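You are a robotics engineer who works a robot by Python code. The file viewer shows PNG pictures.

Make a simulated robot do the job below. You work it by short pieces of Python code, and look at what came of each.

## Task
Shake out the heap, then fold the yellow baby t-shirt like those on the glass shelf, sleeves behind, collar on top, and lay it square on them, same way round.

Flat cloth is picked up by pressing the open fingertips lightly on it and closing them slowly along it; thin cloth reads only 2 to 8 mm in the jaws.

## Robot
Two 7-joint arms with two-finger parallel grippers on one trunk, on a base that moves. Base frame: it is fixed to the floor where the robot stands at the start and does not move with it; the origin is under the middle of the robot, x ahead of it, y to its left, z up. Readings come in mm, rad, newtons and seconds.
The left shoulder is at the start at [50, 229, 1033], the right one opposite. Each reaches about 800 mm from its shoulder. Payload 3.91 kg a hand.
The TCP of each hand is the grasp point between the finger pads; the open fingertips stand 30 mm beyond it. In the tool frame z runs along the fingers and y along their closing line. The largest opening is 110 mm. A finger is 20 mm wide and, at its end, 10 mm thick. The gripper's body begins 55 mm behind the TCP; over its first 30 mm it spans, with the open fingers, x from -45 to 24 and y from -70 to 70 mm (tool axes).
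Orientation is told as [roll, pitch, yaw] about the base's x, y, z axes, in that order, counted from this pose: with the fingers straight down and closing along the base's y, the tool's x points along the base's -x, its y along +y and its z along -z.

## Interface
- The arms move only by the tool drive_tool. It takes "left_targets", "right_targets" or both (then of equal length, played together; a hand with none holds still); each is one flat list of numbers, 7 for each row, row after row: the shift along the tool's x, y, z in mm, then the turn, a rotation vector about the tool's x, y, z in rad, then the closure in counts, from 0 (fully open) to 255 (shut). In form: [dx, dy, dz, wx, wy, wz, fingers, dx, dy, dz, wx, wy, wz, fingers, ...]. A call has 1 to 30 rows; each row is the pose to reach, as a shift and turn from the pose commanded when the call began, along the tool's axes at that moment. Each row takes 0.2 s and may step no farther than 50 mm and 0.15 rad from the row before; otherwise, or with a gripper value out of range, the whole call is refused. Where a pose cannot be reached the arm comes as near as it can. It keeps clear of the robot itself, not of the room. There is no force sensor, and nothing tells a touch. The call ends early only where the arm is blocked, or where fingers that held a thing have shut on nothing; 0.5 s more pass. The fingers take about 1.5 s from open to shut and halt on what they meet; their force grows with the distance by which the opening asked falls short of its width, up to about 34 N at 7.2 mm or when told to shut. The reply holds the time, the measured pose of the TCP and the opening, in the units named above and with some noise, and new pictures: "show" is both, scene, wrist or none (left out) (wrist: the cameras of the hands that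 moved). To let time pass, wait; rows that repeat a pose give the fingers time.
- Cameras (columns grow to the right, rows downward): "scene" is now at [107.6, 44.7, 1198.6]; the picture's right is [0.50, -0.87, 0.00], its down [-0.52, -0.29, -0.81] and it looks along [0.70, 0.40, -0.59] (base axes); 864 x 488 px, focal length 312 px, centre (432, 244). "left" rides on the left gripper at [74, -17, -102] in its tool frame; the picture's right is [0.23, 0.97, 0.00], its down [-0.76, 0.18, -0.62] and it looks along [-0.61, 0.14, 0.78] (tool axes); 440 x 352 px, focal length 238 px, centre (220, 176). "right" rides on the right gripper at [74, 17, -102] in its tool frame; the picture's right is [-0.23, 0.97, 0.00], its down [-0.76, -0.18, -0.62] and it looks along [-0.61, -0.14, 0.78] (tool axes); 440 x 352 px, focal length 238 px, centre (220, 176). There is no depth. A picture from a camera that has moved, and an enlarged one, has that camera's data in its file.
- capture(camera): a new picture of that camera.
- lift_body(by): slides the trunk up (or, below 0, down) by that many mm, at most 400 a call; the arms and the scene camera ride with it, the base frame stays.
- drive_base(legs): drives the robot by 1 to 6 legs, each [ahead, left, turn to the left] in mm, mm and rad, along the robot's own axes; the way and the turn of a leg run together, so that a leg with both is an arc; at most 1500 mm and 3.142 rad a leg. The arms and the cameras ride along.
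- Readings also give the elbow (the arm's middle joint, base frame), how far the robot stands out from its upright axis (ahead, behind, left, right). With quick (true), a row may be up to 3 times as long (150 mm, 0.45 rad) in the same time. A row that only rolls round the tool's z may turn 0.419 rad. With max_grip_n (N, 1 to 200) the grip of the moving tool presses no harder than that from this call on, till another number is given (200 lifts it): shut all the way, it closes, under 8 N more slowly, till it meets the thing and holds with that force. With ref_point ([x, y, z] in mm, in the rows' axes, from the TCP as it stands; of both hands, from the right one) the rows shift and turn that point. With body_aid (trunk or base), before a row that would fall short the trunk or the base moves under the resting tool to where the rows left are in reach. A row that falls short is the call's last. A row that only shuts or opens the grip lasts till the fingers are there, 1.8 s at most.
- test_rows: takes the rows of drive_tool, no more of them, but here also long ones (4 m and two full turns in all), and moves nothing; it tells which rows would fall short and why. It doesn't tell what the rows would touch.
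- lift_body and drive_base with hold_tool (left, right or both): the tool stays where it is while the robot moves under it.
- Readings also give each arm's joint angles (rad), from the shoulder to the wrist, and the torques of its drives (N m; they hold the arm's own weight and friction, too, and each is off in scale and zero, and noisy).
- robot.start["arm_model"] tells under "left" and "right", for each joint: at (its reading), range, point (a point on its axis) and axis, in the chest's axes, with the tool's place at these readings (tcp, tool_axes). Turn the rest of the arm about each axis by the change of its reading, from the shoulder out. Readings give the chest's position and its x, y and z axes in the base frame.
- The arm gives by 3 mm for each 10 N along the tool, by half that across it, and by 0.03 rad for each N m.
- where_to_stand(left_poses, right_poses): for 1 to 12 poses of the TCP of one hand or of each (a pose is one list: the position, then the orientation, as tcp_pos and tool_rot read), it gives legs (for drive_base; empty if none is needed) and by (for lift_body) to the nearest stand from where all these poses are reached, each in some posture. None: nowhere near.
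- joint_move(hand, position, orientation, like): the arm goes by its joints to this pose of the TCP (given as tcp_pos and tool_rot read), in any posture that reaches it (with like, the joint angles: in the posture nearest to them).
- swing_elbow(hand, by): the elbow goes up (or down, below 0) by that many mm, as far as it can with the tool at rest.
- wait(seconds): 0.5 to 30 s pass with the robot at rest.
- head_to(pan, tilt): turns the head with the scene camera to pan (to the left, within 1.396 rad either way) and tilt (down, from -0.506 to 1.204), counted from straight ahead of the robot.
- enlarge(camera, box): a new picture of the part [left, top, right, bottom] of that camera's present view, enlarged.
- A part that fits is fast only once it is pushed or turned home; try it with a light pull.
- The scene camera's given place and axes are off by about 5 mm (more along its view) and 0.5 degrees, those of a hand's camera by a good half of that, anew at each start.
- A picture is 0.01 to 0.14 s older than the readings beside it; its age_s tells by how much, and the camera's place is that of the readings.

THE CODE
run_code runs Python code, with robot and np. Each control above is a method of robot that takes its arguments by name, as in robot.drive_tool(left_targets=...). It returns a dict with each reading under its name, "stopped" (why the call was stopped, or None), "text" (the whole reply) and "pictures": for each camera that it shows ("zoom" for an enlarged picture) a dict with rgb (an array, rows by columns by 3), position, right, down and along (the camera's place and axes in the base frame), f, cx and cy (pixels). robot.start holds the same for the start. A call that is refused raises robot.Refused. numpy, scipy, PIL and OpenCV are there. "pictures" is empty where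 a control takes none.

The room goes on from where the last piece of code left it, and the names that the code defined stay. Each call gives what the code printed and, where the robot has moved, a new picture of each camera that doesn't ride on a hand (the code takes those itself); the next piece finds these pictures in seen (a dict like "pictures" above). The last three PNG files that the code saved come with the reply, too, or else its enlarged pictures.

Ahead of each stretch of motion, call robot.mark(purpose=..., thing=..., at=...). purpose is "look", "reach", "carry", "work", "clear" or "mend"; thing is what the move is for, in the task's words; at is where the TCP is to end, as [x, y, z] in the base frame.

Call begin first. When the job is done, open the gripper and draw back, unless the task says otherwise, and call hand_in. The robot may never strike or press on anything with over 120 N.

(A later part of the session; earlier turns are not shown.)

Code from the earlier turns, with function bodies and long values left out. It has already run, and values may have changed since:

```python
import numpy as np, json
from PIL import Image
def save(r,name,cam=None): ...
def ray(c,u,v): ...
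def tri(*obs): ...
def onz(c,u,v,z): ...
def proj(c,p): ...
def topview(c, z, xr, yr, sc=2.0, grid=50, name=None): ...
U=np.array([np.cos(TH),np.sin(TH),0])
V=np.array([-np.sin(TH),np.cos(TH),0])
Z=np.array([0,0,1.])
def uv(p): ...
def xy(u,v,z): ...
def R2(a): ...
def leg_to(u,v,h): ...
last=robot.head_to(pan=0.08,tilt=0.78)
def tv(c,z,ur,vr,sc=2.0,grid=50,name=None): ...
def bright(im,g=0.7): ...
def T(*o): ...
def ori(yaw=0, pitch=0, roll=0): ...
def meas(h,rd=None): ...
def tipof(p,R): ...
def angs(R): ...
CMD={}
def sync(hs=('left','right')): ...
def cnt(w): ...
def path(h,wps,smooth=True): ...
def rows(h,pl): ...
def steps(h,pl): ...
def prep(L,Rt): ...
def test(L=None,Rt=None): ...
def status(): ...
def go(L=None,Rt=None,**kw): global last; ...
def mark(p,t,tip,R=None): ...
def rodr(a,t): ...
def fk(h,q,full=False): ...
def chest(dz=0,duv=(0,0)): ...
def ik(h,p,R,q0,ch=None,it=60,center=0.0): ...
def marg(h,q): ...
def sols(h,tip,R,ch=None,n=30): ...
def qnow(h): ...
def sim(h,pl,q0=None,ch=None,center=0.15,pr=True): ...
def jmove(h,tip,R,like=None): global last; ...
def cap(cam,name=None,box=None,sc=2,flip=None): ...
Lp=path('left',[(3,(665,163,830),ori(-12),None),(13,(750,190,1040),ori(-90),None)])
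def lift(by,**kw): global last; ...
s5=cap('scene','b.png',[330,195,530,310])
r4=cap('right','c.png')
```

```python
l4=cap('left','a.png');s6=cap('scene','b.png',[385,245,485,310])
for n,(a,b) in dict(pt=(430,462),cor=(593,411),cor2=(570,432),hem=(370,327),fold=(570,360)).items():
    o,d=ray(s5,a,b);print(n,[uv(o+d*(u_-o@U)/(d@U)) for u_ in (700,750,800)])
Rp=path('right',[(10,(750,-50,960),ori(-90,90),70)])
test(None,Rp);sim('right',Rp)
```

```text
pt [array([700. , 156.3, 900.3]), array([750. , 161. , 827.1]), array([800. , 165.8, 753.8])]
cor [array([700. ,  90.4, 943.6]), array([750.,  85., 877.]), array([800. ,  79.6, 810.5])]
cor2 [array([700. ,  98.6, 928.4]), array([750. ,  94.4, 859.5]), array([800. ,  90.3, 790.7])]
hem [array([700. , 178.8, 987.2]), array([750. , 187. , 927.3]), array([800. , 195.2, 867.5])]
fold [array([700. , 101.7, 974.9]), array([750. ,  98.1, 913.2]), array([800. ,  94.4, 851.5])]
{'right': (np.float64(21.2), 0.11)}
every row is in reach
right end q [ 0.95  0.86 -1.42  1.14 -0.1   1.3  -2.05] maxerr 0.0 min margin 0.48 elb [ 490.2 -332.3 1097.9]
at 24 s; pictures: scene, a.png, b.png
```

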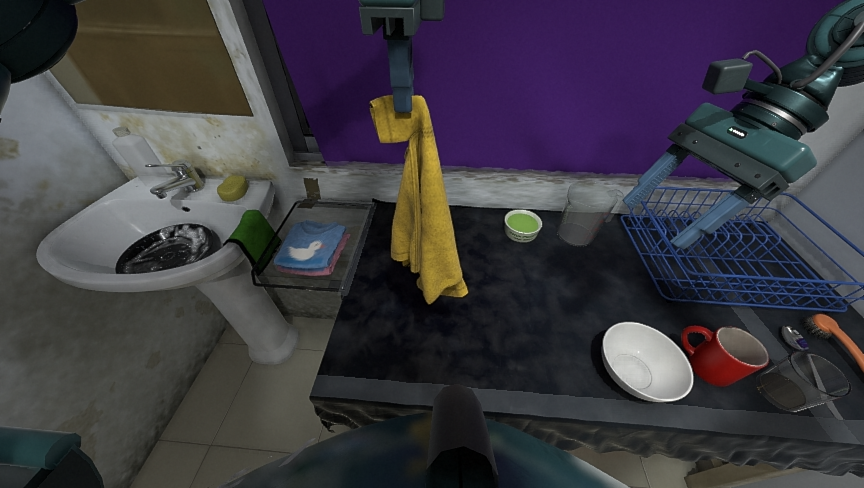

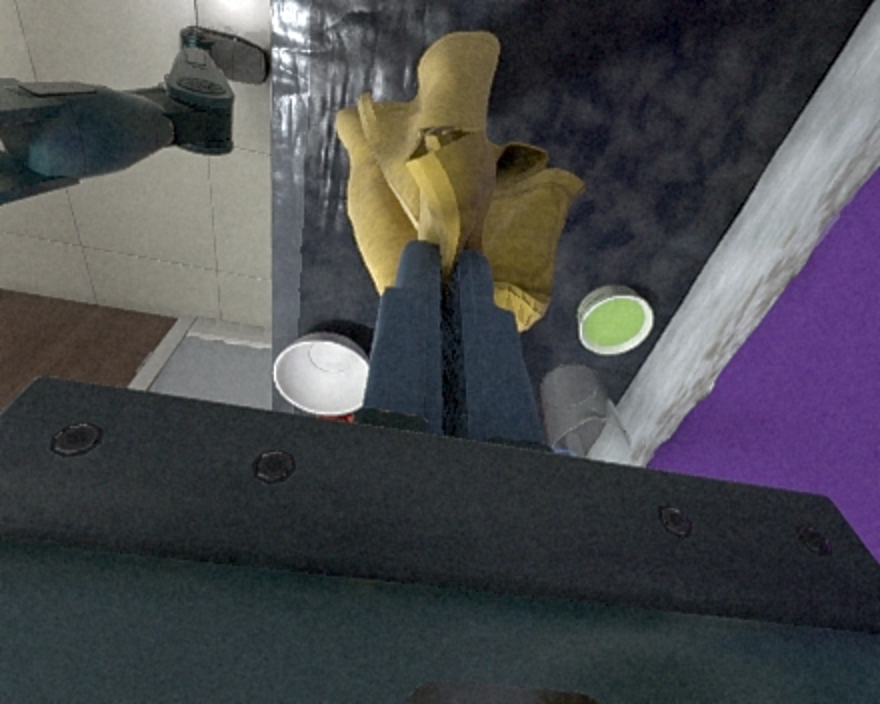

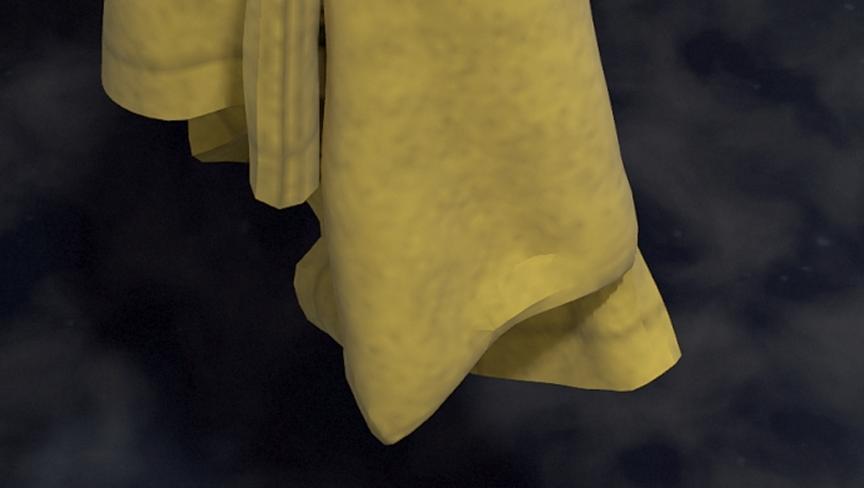

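```python
Rp=path('right',[(10,(790,-40,940),ori(-90,85),70)])
mark('reach','yellow baby t-shirt, other sleeve',(790,-40,940),ori(-90,85))
go(None,Rp)
r5=cap('right')
def show(c,name,rot=0,sc=2):
    im=bright(c['rgb'],.75);im=np.rot90(im,rot)
    Image.fromarray(np.ascontiguousarray(im)).resize((int(im.shape[1]*sc),int(im.shape[0]*sc)),Image.BICUBIC).save(name)
show(r5,'a.png');l5=cap('left','b.png',[150,0,350,180]);s7=cap('scene','c.png',[330,195,530,310])
```

```text
left tip [ 750.1  190.5 1229.7] cmd [ 750.7  190.3 1229.1] ypr [-90.1  -0.1   0.2] w 3.1 
   q [2.04, 0.312, -1.555, 1.26, 1.958, -1.848, -0.564] tq [13.98, 0.47, 5.68, -2.74, 0.0, -0.06, -0.13] elb [ 581.   423.  1358.9]
right tip [790.9 -40.1 941. ] cmd [790. -40. 940.] ypr [-87.1  84.9   2.8] w 70.2 
   q [1.0, 0.707, -1.412, 0.908, -0.208, 1.342, -2.0] tq [11.9, 3.03, 3.85, 1.94, 0.89, 0.29, -0.04] elb [ 523.  -297.2 1091. ]
t 26.3 chest [ 262.2  118.8 1222.7] stopped None
at 26 s; pictures: scene, a.png, b.png, c.png
```

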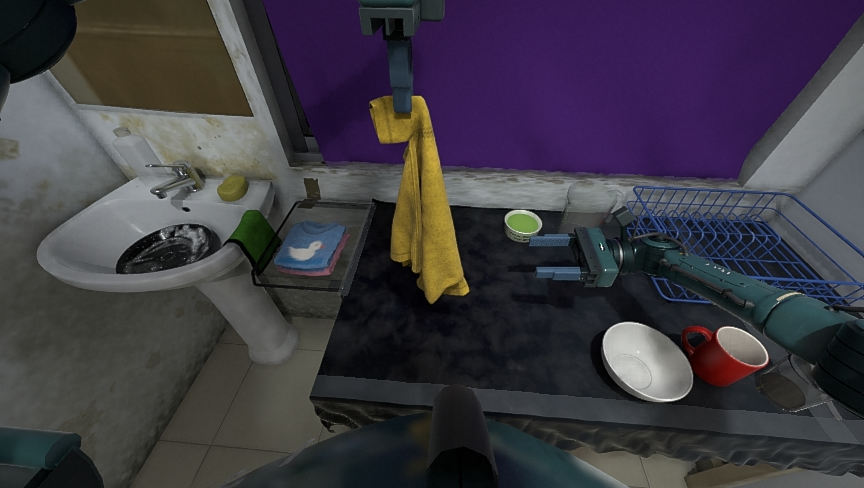

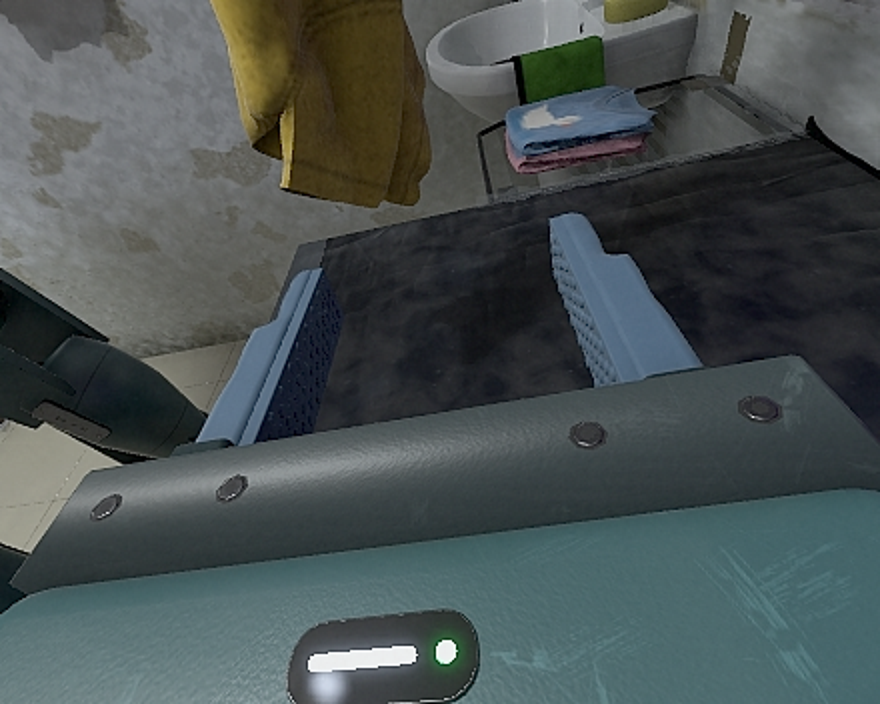

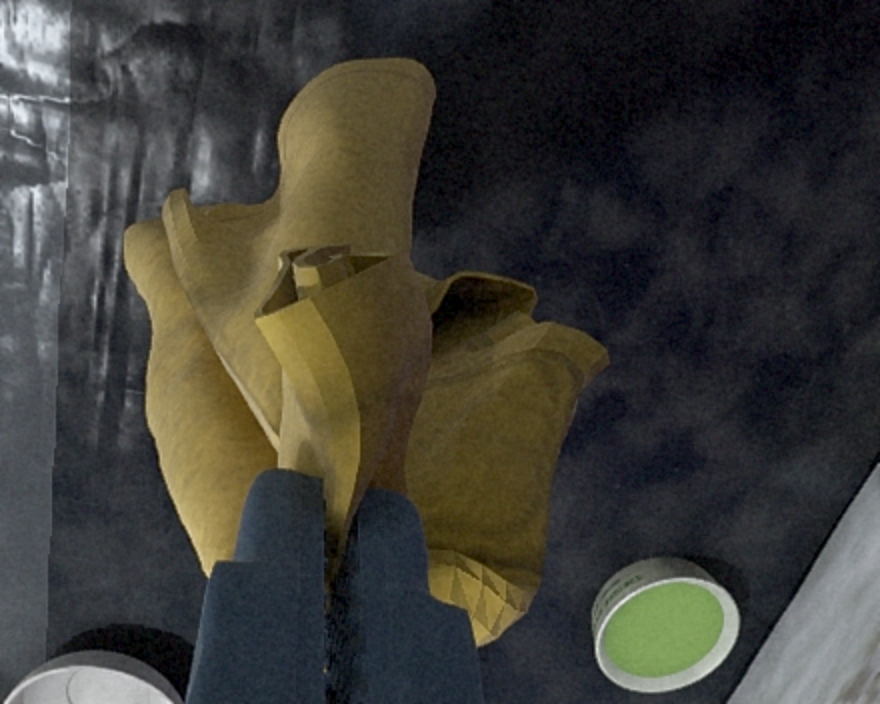

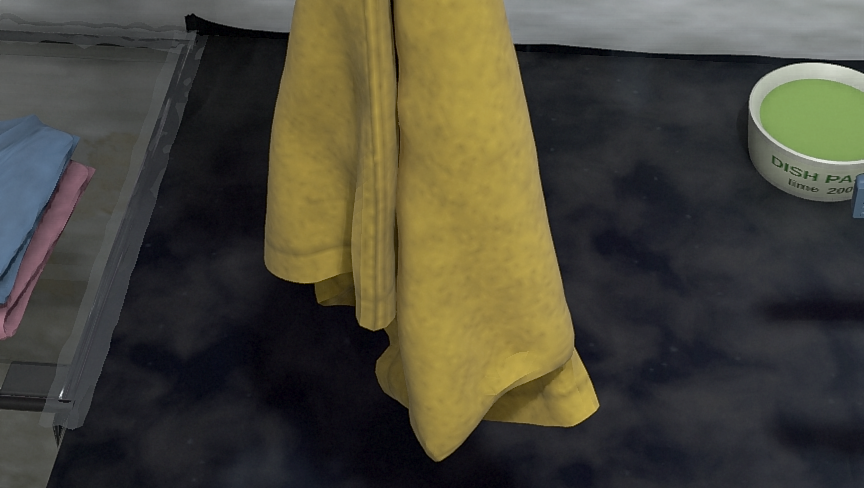

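```python
r6=cap('right',None,[90,0,230,112]);im=bright(r6['rgb'],.55);Image.fromarray(im).resize((880,704),Image.BICUBIC).save('a.png')
print('cor',T((s7,598,405),(r5,282/2,188/2)))
print('cor2',T((s7,575,426),(r5,282/2,188/2)))
print('pt',T((s7,437,460),(r5,282/2,160/2)), T((s7,437,460),(l5,130,235)))
print('hemc',T((s7,378,330),(l5,180,192)))
o,d=ray(l5,605,358);print([uv(o+d*(z-o[2])/d[2]) for z in (1150,1100,1050,1000,900)])
o,d=ray(l5,490,640);print([uv(o+d*(z-o[2])/d[2]) for z in (1150,1100,1050,1000,900)])
l6=cap('left',None,[225,55,305,175]);show(l6,'b.png')
s8=cap('scene','c.png',[375,115,455,190])
```

```text
cor (array([705.9,  86.2, 935.4]), [3.4, 3.4])
cor2 (array([700.1,  95.9, 930.6]), [1.6, 1.6])
pt (array([683.7, 152. , 926.4]), [0.1, 0.1]) (array([715.4, 113.1, 946.7]), [54.1, 54.1])
hemc (array([762. , 152.1, 949.6]), [38.8, 38.8])
[array([1031.7,  148.3, 1150. ]), array([1102.4,  121.1, 1100. ]), array([1173. ,   93.9, 1050. ]), array([1243.7,   66.7, 1000. ]), array([1385. ,   12.3,  900. ])]
[array([1252.2, -250.3, 1150. ]), array([1374.8, -371.6, 1100. ]), array([1497.5, -492.9, 1050. ]), array([1620.1, -614.1, 1000. ]), array([1865.5, -856.7,  900. ])]
at 26 s; pictures: a.png, b.png, c.png
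```

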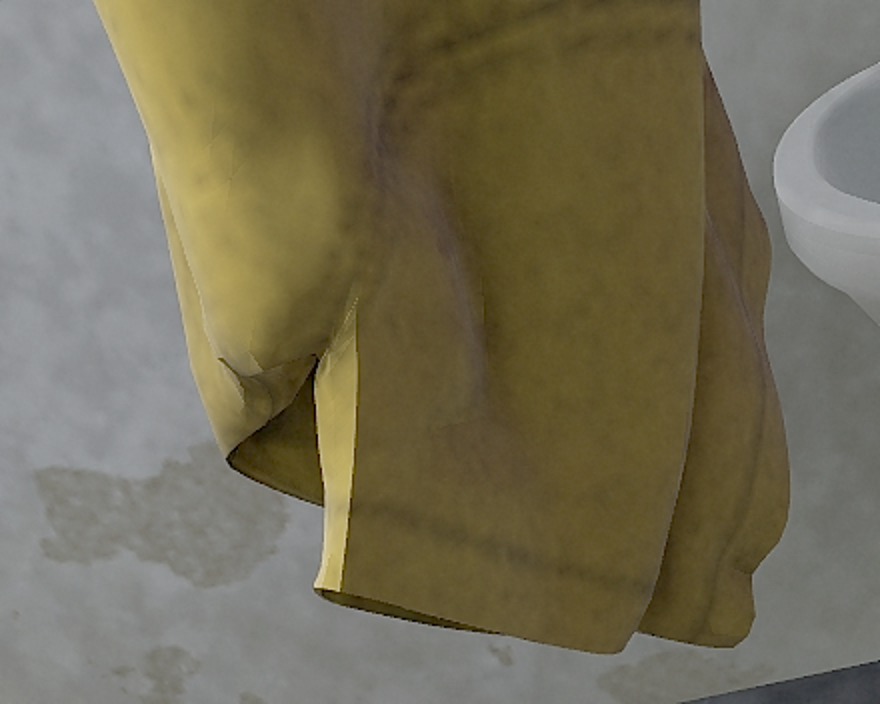

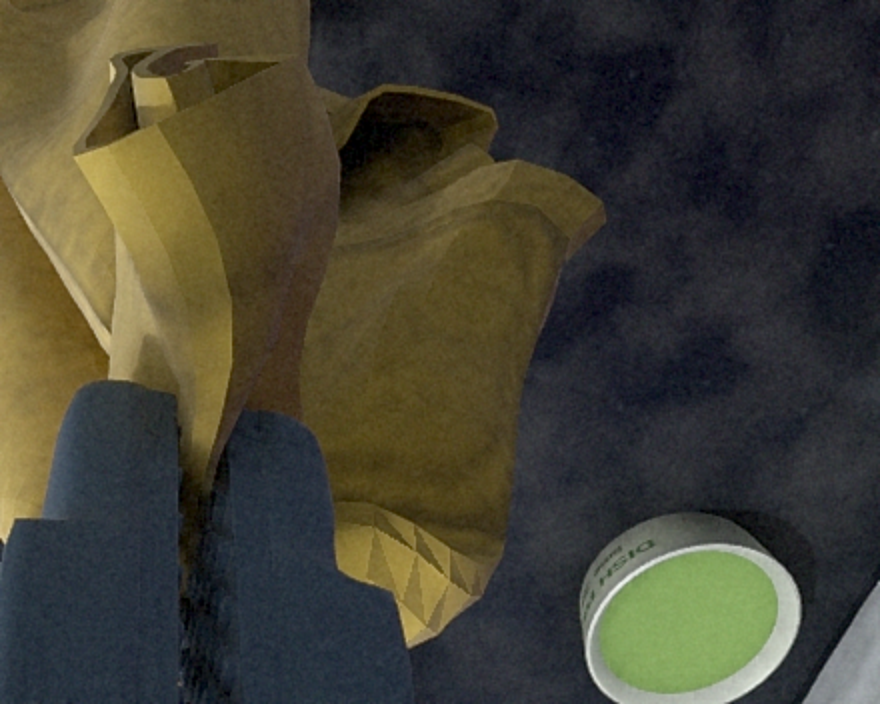

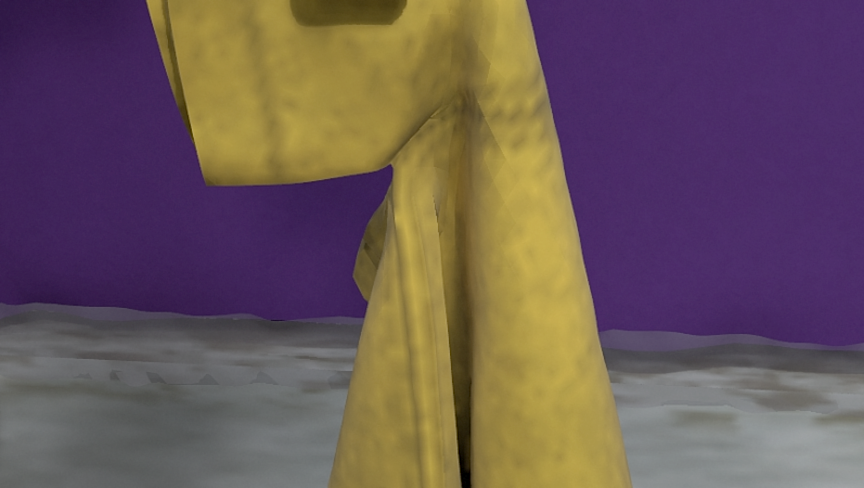

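```python
def along(c,a,b,axis,vals):
    o,d=ray(c,a,b);return [uv(o+d*(x-o@axis)/(d@axis)) for x in vals]
print('underarm',T((s7,575,426),(r6,342/2,593/2)),T((s7,598,405),(r6,342/2,593/2)),T((s7,575,426),(r6,315/2,590/2)))
print('top corner',along(r6,622/2,652/2,V,(80,100,120,140,160)))
print('scene edge',along(s7,480,421,Z,(930,920,910,900)))
print('top edge mid',along(r6,690/2,430/2,V,(100,120,140)))
print('top edge seam',along(r6,702/2,20/2,V,(100,120,140)))
print('armpit',T((s7,576,347),(r6,357/2,297/2)))
print('hem c',T((s7,378,330),(l5,180/2,192/2)),'pt',T((s7,437,460),(l5,130/2,235/2)))
print('left cam sleeve',along(l6,410/2,645/2,Z,(1050,1000,960,920)),along(l6,500/2,550/2,Z,(1050,1000,960,920)))
print('collar',along(l6,603/2,212/2,Z,(1150,1100,1050)))
print('toe R',uv(onz(r4,372/2,208/2,30)),'toe L',uv(onz(r4,388/2,100/2,30)),uv(onz(l4,268/2,65/2,30)))
print('knee R',along(r4,120/2,125/2,V,(20,0)),'knee L',along(l4,30/2,150/2,V,(220,240)))
```

```text
underarm (array([702.7,  96.3, 928.5]), [0.6, 0.6]) (array([708.3,  86.4, 933.5]), [2.5, 2.5]) (array([699.5,  95.8, 931.1]), [1.8, 1.8])
top corner [array([751.3,  80. , 913. ]), array([746.7, 100. , 903.8]), array([742.1, 120. , 894.5]), array([737.5, 140. , 885.3]), array([732.9, 160. , 876.1])]
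scene edge [array([701.6, 135.6, 930. ]), array([709. , 135.8, 920. ]), array([716.3, 136.1, 910. ]), array([723.6, 136.3, 900. ])]
top edge mid [array([770.5, 100. , 939.8]), array([767.7, 120. , 933.3]), array([764.9, 140. , 926.7])]
top edge seam [array([788.2, 100. , 994.3]), array([786.7, 120. , 991.9]), array([785.3, 140. , 989.5])]
armpit (array([719.4, 100.8, 968. ]), [5.6, 5.6])
hem c (array([699.6, 179.6, 984.2]), [4.0, 4.0]) pt (array([676. , 151.8, 937. ]), [0.7, 0.7])
left cam sleeve [array([ 846.9,   57.9, 1050. ]), array([ 865.3,   25. , 1000. ]), array([880. ,  -1.4, 960. ]), array([894.7, -27.8, 920. ])] [array([ 859.8,   92.4, 1050. ]), array([ 880.2,   65. , 1000. ]), array([896.6,  43. , 960. ]), array([912.9,  21.1, 920. ])]
collar [array([ 812.1,  207.2, 1150. ]), array([ 830.9,  193.9, 1100. ]), array([ 849.7,  180.6, 1050. ])]
toe R [361.1  -1.9  30. ] toe L [367.6 260.4  30. ] [370.4  -1.7  30. ]
knee R [array([ 70.1,  20. , 522.9]), array([157.5,   0. , 625.6])] knee L [array([ 663.6,  220. , 1267.2]), array([ 695.7,  240. , 1310.9])]
at 26 s; pictures: none, as the robot has not moved
```

```python
Lp=path('left',[(2,(749,186,1230),ori(-98),None),(15,(741,134,1230),ori(-194),None),(17,(740,130,1230),ori(-200),None)])
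Rp=path('right',[(17,(750,0,915),ori(-68,88),44)])
test(Lp,Rp);sim('left',Lp);sim('right',Rp)
```

```text
{'left': (np.float64(4.8), 0.129), 'right': (np.float64(3.5), 0.023)}
every row is in reach
left end q [ 2.16  0.14 -1.75  1.17  2.14 -1.73 -2.47] maxerr 0.0 min margin 0.21 elb [ 571.6  372.5 1392.5]
right end q [ 1.04  0.32 -1.49  0.34 -0.3   1.87 -2.12] maxerr 0.0 min margin 0.14 elb [ 571.1 -188.9 1070.6]
at 26 s; pictures: scene
```

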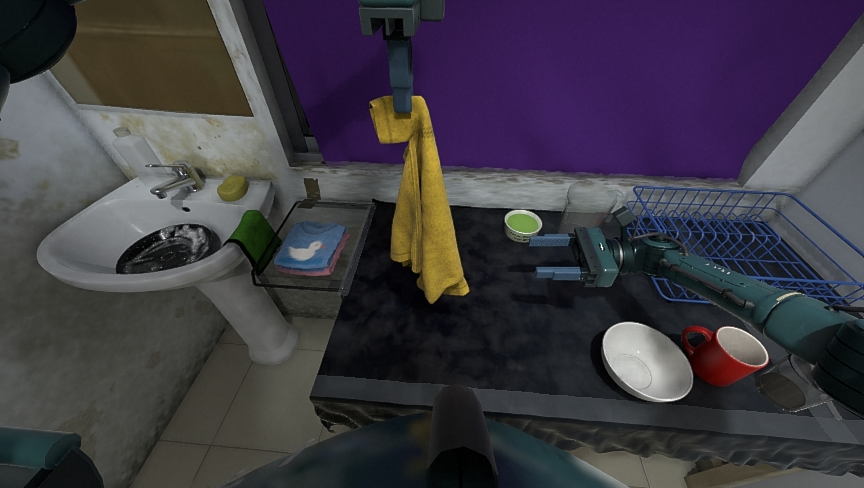

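```python
Lp=path('left',[(2,(747,186,1231),ori(-98),None),(15,(717,119,1239),ori(-194),None),(17,(715,115,1240),ori(-200),None)])
Rp=path('right',[(17,(715,-15,925),ori(-70,88),44)])
test(Lp,Rp);sim('left',Lp);sim('right',Rp)
mark('reach','yellow baby t-shirt, other sleeve',(715,-15,925),ori(-70,88))
go(Lp,Rp)
```

```text
{'left': (np.float64(6.9), 0.129), 'right': (np.float64(4.3), 0.021)}
every row is in reach
left end q [ 2.2   0.13 -1.72  1.23  2.18 -1.73 -2.4 ] maxerr 0.0 min margin 0.21 elb [ 565.3  369.4 1402.1]
right end q [ 0.97  0.62 -1.44  0.87 -0.3   1.62 -2.06] maxerr 0.0 min margin 0.39 elb [ 531.2 -274.3 1076.1]
left tip [ 714.7  114.9 1240.2] cmd [ 715.  115. 1240.] ypr [ 1.602e+02 -1.000e-01 -2.000e-01] w 3.1 
   q [2.063, 0.138, -1.504, 1.225, 1.997, -1.852, -2.321] tq [14.16, 1.57, 5.55, -3.03, -0.01, -0.06, -0.09] elb [ 585.3  370.1 1370. ]
right tip [716.1 -15.6 925. ] cmd [715. -15. 925.] ypr [-60.4  87.8   9.6] w 43.3 
   q [0.983, 0.618, -1.461, 0.864, -0.293, 1.621, -2.066] tq [12.47, 1.56, 3.88, 1.4, 0.95, 0.49, -0.09] elb [ 532.9 -273.6 1077. ]
t 30.3 chest [ 262.4  118.8 1222.3] stopped None
at 31 s; pictures: scene
```

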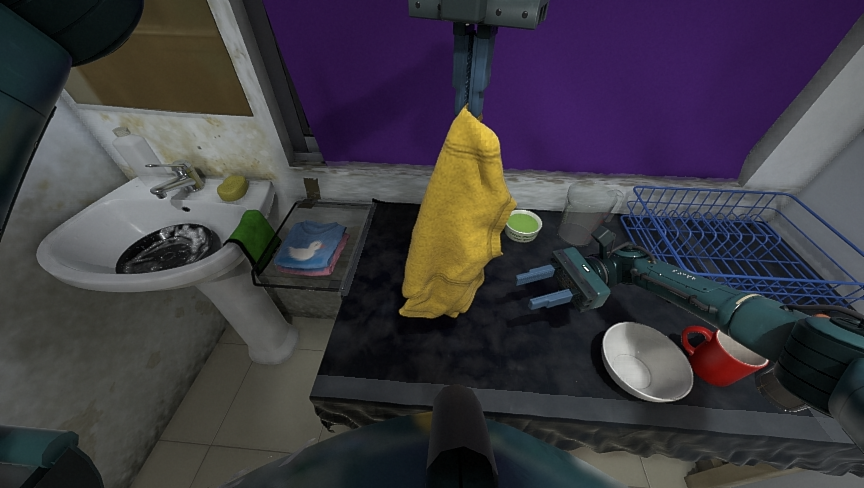

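```python
s9=cap('scene','a.png',[360,225,540,345]);r7=cap('right','b.png');s10=cap('scene','c.png',[350,85,570,235])
```

```text
at 31 s; pictures: a.png, b.png, c.png
```

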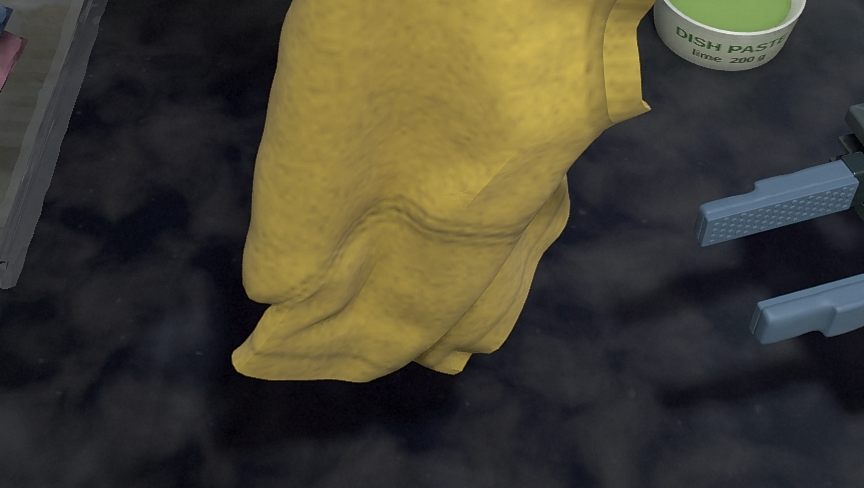

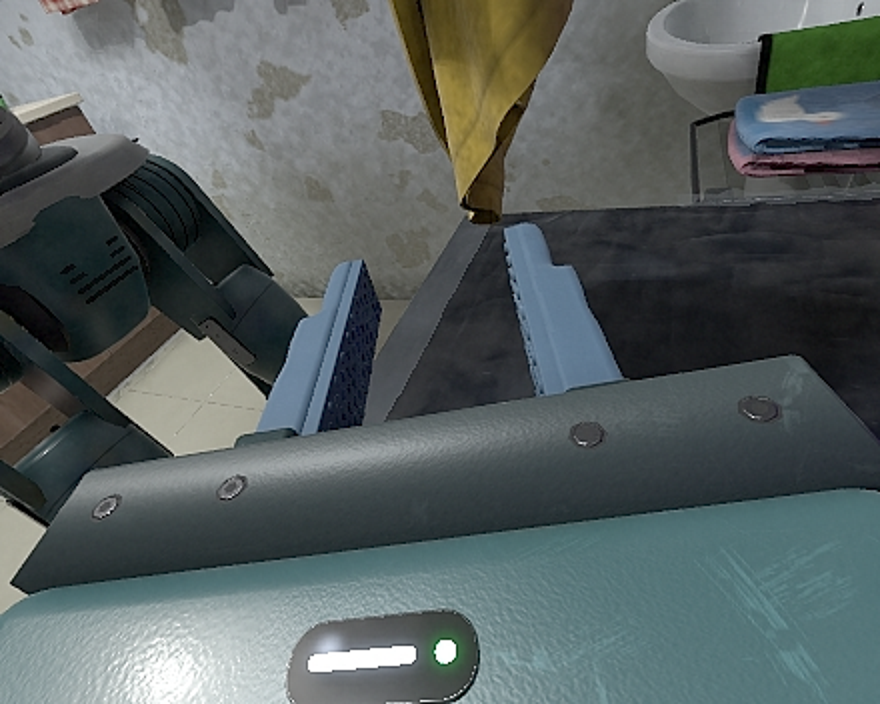

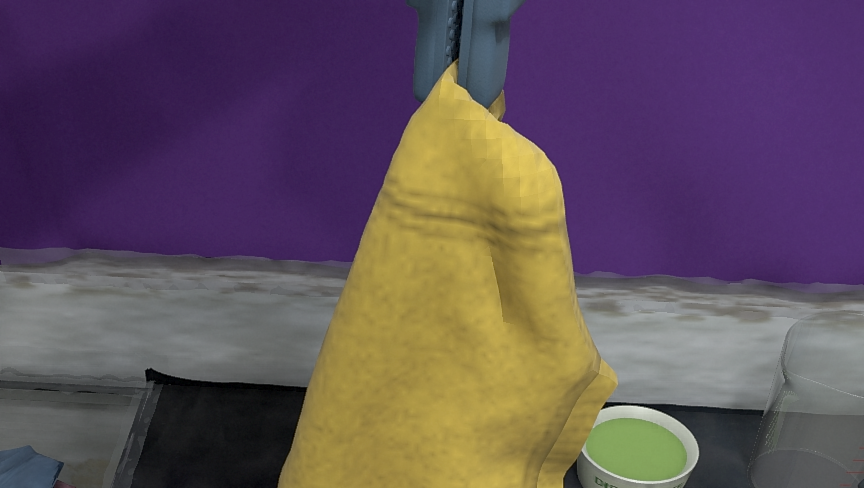

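```python
r8=cap('right',None,[170,0,310,120]);Image.fromarray(bright(r8['rgb'],.6)).resize((880,704),Image.BICUBIC).save('a.png')
s11=cap('scene','b.png',[385,245,525,335]);l7=cap('left','c.png')
```

```text
at 31 s; pictures: a.png, b.png, c.png
```

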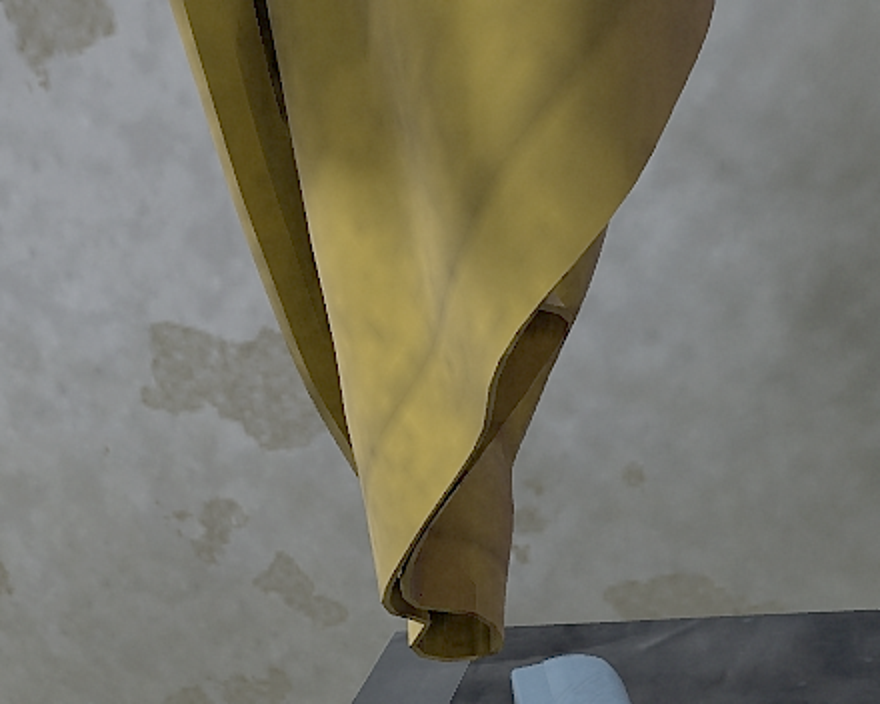

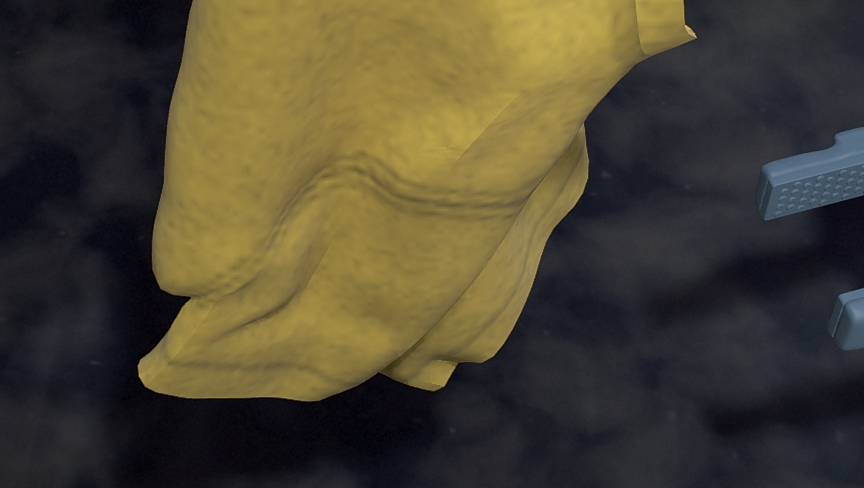

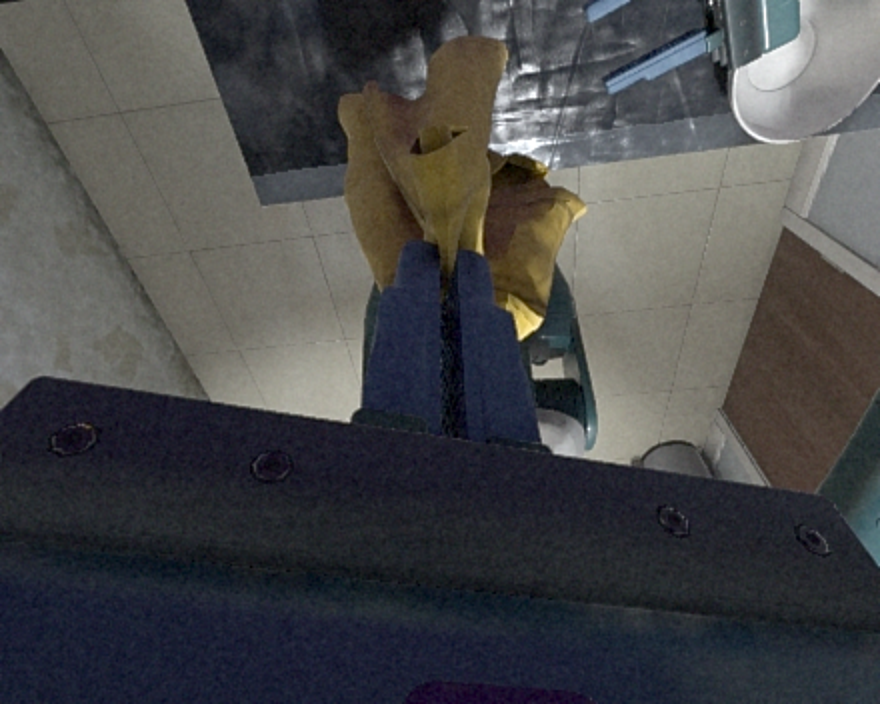

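```python
print('hem corner',T((s11,440,390),(r8,460/2,655/2)),'hem fold',T((s11,485,362),(r8,385/2,605/2)))
print('hem',T((s11,552,230),(r8,605/2,225/2)))
def curve(cA,ptsA,cB,ptsB):
    ptsB=np.array(ptsB,float);t=np.linspace(0,len(ptsB)-1,200)
    B=np.stack([np.interp(t,range(len(ptsB)),ptsB[:,i]) for i in (0,1)],1)
    for a in ptsA:
        res=[tri((cA,*a),(cB,*b)) for b in B];i=int(np.argmin([x[1][0] for x in res]));print(a,(B[i]*2).round(),uv(res[i][0]),res[i][1])
edge=[(560,155),(520,212),(470,290),(420,340),(380,372),(320,400)]
print('vs outer');curve(s11,edge,r8,np.array([(150,-60),(175,0),(220,150),(270,305),(320,410),(355,470),(400,540)])/2)
print('vs inner');curve(s11,edge,r8,np.array([(225,-60),(240,0),(275,150),(310,300),(350,430),(400,560)])/2)
print('hemfold');curve(s11,[(520,212),(470,290),(420,340),(380,372)],r8,np.array([(250,-60),(268,0),(300,170),(330,320),(360,480),(385,600)])/2)
print(uv(r8['position']))
```

```text
hem corner (array([690.3, 106.4, 880. ]), [0.6, 0.6]) hem fold (array([686.2,  91.4, 900.3]), [2.4, 2.4])
hem (array([721.3,  77.9, 949. ]), [12.1, 12.1])
vs outer
(560, 155) [150. -60.] [ 683.3   76.5 1002.6] [7.3, 7.3]
(520, 212) [150. -60.] [671.8  89.5 998.8] [1.5, 1.5]
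(470, 290) [226. 167.] [668.  101.7 968.1] [0.0, 0.0]
(420, 340) [265. 289.] [663.9 115.1 947.1] [0.0, 0.0]
(380, 372) [296. 360.] [661.8 126.5 931.6] [0.0, 0.0]
(320, 400) [298. 364.] [654.1 144.1 926. ] [0.0, 0.0]
vs inner
(560, 155) [225. -60.] [690.3  77.1 998.7] [4.1, 4.1]
(520, 212) [242.   8.] [682.   88.8 988.2] [0.0, 0.0]
(470, 290) [299. 253.] [677.6 100.9 954.6] [0.0, 0.0]
(420, 340) [330. 364.] [673.  114.8 933.5] [0.0, 0.0]
(380, 372) [347. 420.] [669.3 126.5 919.9] [0.0, 0.0]
(320, 400) [348. 423.] [661.8 144.7 913.3] [0.0, 0.0]
hemfold
(520, 212) [277.  48.] [686.1  88.4 982.9] [0.0, 0.0]
(470, 290) [321. 277.] [680.6 100.7 950.7] [0.1, 0.1]
(420, 340) [341. 379.] [674.8 114.7 930.8] [0.0, 0.0]
(380, 372) [349. 419.] [669.5 126.6 919.9] [0.1, 0.1]
[ 776.1 -130.8 1003.6]
at 31 s; pictures: none, as the robot has not moved
```

```python
Rb=ori(-68,88)
Rp=path('right',[(5,(692,35,1000),Rb,32)])
mark('reach','yellow baby t-shirt, other shoulder',(665,110,995),Rb)
go(None,Rp)
r9=cap('right','a.png');s12=cap('scene','b.png',[400,215,570,325]);r10=cap('right','c.png',[140,0,320,150])
```

```text
left tip [ 714.6  114.9 1240.5] cmd [ 715.  115. 1240.] ypr [160.2   0.   -0.2] w 3.1 
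   q [2.063, 0.14, -1.504, 1.227, 1.997, -1.852, -2.32] tq [13.88, 1.94, 5.47, -2.74, -0.02, -0.07, -0.11] elb [ 585.3  370.1 1370. ]
right tip [ 693.    35.2 1000.4] cmd [ 692.   35. 1000.] ypr [-63.   87.7   5.3] w 31.6 
   q [1.073, 0.74, -1.463, 1.283, -0.272, 1.379, -1.894] tq [11.94, 2.03, 5.12, 1.69, 1.13, 0.37, -0.08] elb [ 526.  -305.  1108.9]
t 32.4 chest [ 262.5  118.8 1223.1] stopped None
at 32 s; pictures: scene, a.png, b.png, c.png
```

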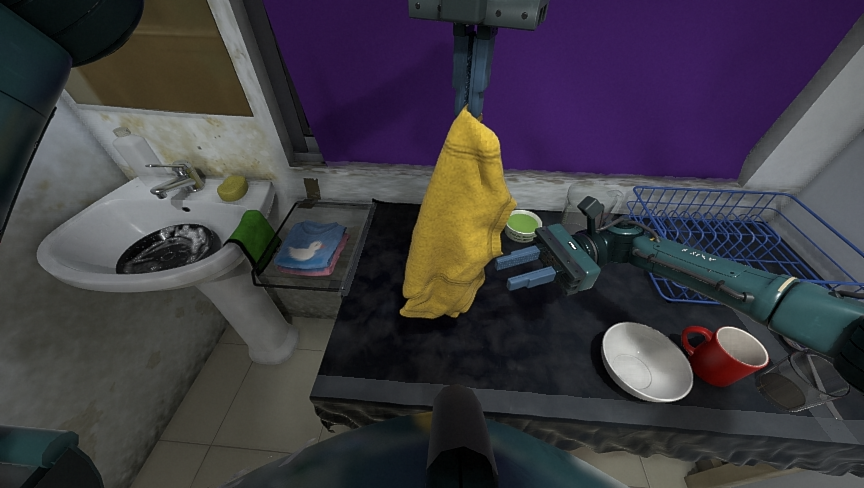

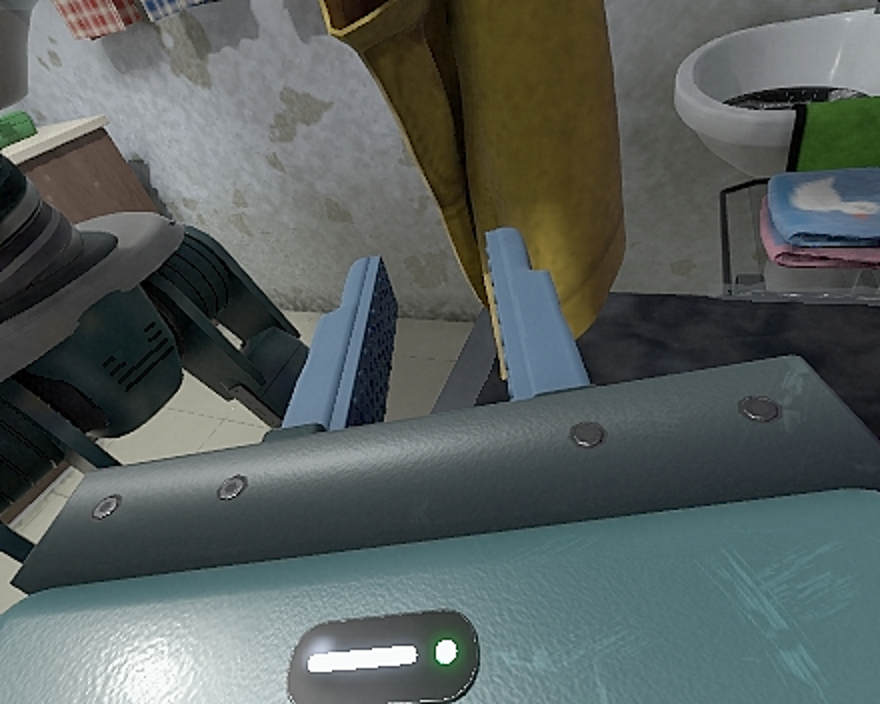

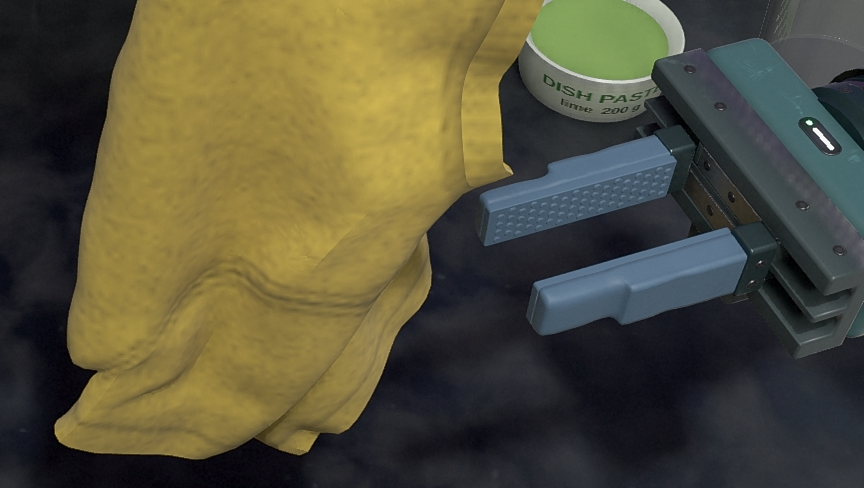

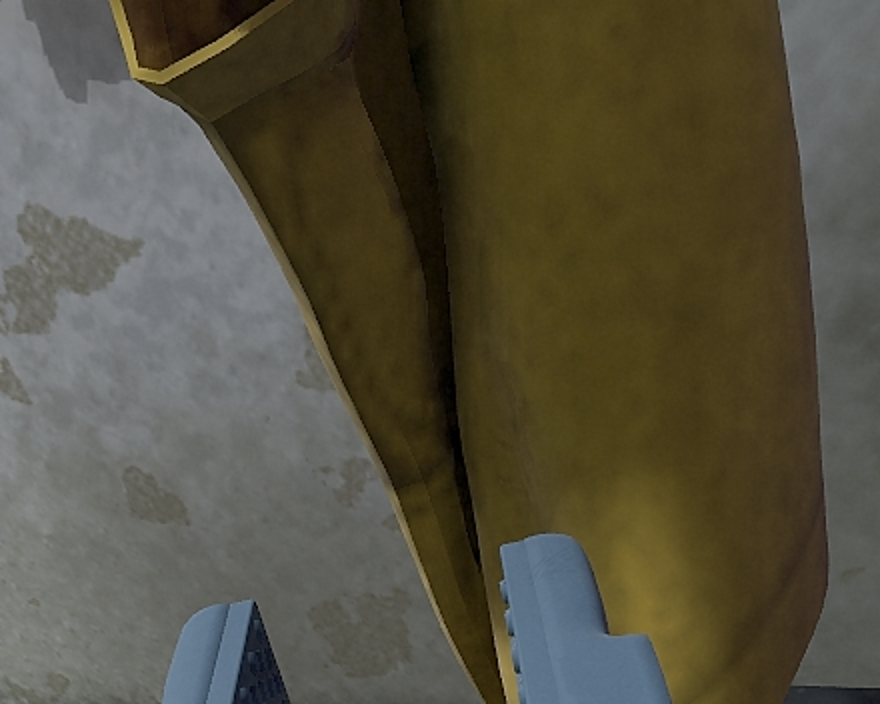

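```python
print('collar',T((s12,512,171),(r10,140/2,76/2)),T((s12,470,190),(r10,208/2,122/2)))
print('seam',T((s12,372,303),(r10,395/2,488/2)))
curve(s12,[(440,215),(415,245),(395,275),(372,303),(340,360),(300,405)],r10,np.array([(208,122),(262,220),(320,335),(395,488),(440,620),(480,704)])/2)
p,R=meas('right')
def intool(c,a,b,ds):
    o,d=ray(c,a,b);o=R.T@(o-p);d=R.T@d
    return [(o+d*(z-o[2])/d[2]).round(1) for z in ds]
print('far finger inner top',intool(r10,500/2,545/2,[30]),'near',intool(r10,252/2,600/2,[30]))
for n,a,b in (('edge',320,335),('seam',395,488),('hemfold',452,335),('hemfold',470,488),('inner',425,335),('inner',448,470)): print(n,intool(r10,a/2,b/2,[70,90,110,130]))
```

```text
collar (array([ 672.9,   52.2, 1068.3]), [1.9, 1.9]) (array([ 671.9,   64.3, 1060.7]), [1.2, 1.2])
seam (array([673.5,  88.6, 999.4]), [1.7, 1.7])
(440, 215) [215. 134.] [ 665.4   73.9 1057.1] [0.0, 0.0]
(415, 245) [275. 247.] [ 666.6   79.8 1041. ] [0.0, 0.0]
(395, 275) [330. 356.] [ 668.5   84.2 1023.2] [0.0, 0.0]
(372, 303) [366. 429.] [ 668.3   90.4 1008.3] [0.0, 0.0]
(340, 360) [425. 576.] [668.6  98.7 974.7] [0.1, 0.1]
(300, 405) [451. 643.] [664.8 111.4 950.8] [0.0, 0.0]
far finger inner top [array([12.1, 16.5, 30. ])] near [array([ 11.9, -16.1,  30. ])]
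edge [array([31.6, -3.7, 70. ]), array([26.8, -6.1, 90. ]), array([ 22. ,  -8.6, 110. ]), array([ 17.1, -11. , 130. ])]
seam [array([ 6.8,  1.7, 70. ]), array([-0.9, -0.1, 90. ]), array([ -8.6,  -1.9, 110. ]), array([-16.3,  -3.7, 130. ])]
hemfold [array([27.3, 15. , 70. ]), array([21.9, 14.7, 90. ]), array([ 16.6,  14.5, 110. ]), array([ 11.3,  14.2, 130. ])]
hemfold [array([ 4.2, 13.3, 70. ]), array([-3.9, 12.8, 90. ]), array([-11.9,  12.4, 110. ]), array([-20. ,  11.9, 130. ])]
inner [array([28.2, 11.2, 70. ]), array([22.9, 10.5, 90. ]), array([ 17.7,   9.7, 110. ]), array([ 12.5,   9. , 130. ])]
inner [array([ 7.8, 10.5, 70. ]), array([ 0.2,  9.7, 90. ]), array([ -7.4,   8.9, 110. ]), array([-15. ,   8.1, 130. ])]
at 32 s; pictures: none, as the robot has not moved
```

```python
def trel(h,d):
    p,R=CMD[h];return uv(p+R@(np.array(d,float)+[0,0,30]))
Rp=path('right',[(2,trel('right',(1,-11,35)),None,None),(6,trel('right',(2,-11,86)),None,None)])
go(None,Rp)
s12=cap('scene','b.png',[400,215,570,325]);r10=cap('right','c.png',[120,20,340,200])
```

```text
left tip [ 714.6  114.8 1240.5] cmd [ 715.  115. 1240.] ypr [160.2   0.   -0.2] w 3.1 
   q [2.065, 0.138, -1.504, 1.225, 1.997, -1.852, -2.32] tq [13.59, 2.07, 5.46, -2.81, -0.02, -0.05, -0.12] elb [ 585.3  370.1 1370. ]
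right tip [651.1 110.3 999.3] cmd [649.6 110.6 999. ] ypr [-61.6  87.7   6.6] w 31.6 
   q [1.049, 0.702, -1.496, 1.508, -0.29, 1.114, -1.873] tq [10.4, 1.11, 5.33, 3.07, 0.92, 0.14, -0.11] elb [ 528.6 -295.2 1099.1]
t 34.0 chest [ 262.4  118.7 1222.2] stopped None
at 35 s; pictures: scene, b.png, c.png
```

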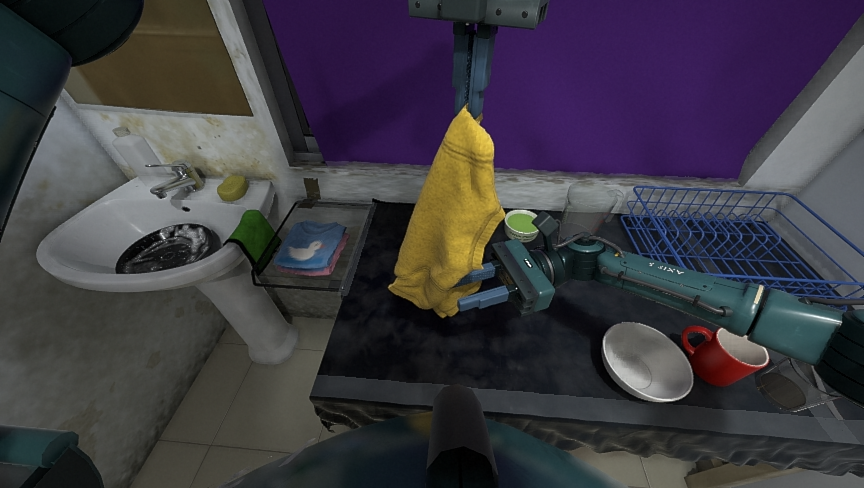

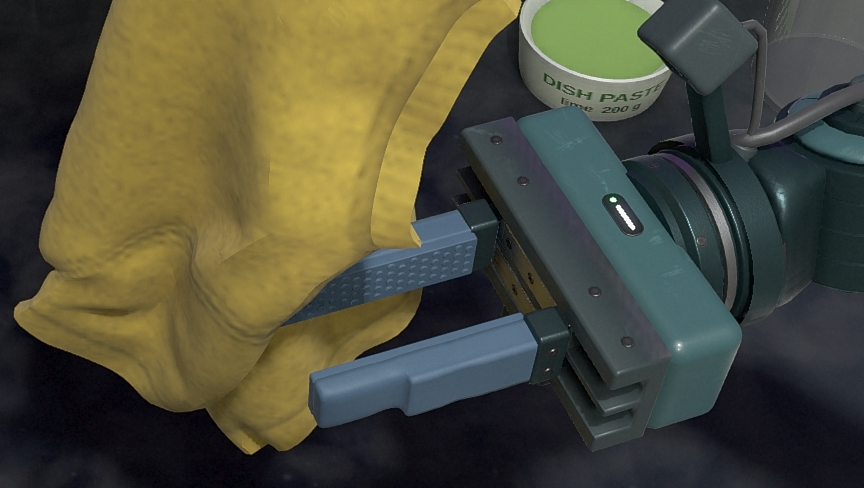

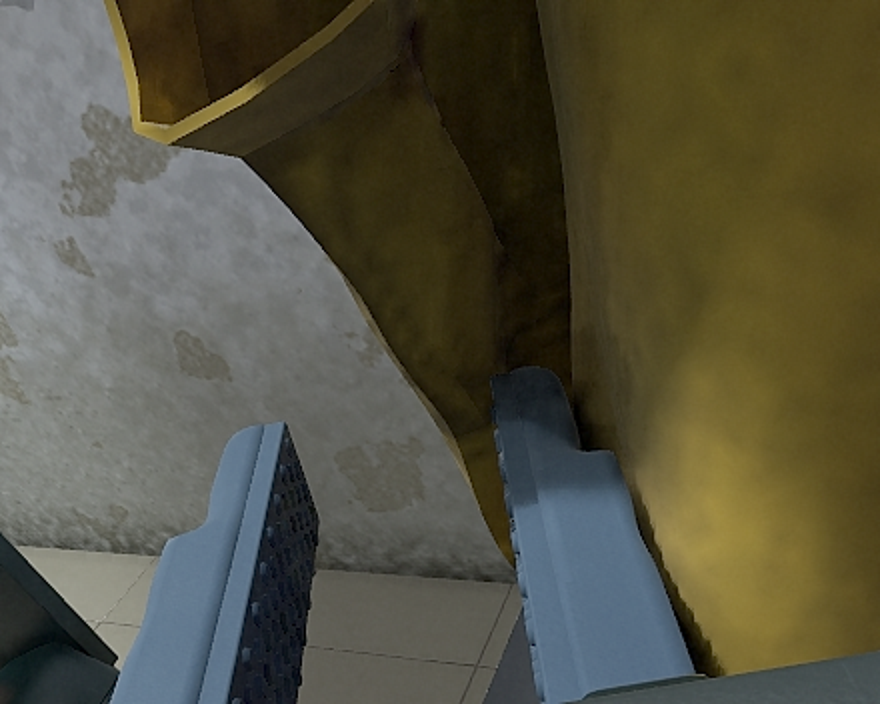

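```python
Rp=path('right',[(2,trel('right',(4,13,0)),None,None),(4,trel('right',(8,15,6)),None,None)])
go(None,Rp)
s12=cap('scene','b.png',[400,215,570,325]);r10=cap('right','c.png',[120,20,340,200])
```

```text
left tip [ 714.7  114.9 1240.5] cmd [ 715.  115. 1240.] ypr [160.2   0.   -0.2] w 3.1 
   q [2.065, 0.138, -1.504, 1.225, 1.997, -1.854, -2.32] tq [13.61, 2.01, 5.44, -2.81, -0.01, -0.06, -0.11] elb [ 585.3  370.1 1370. ]
right tip [ 662.   122.2 1007.1] cmd [ 661.2  122.  1006.8] ypr [-61.9  87.7   6.4] w 31.6 
   q [1.068, 0.66, -1.487, 1.471, -0.291, 1.112, -1.847] tq [11.76, 1.02, 5.37, 3.06, 0.94, 0.16, -0.05] elb [ 538.2 -285.5 1099.9]
t 36.8 chest [ 262.4  118.7 1222.2] stopped None
at 38 s; pictures: scene, b.png, c.png
```

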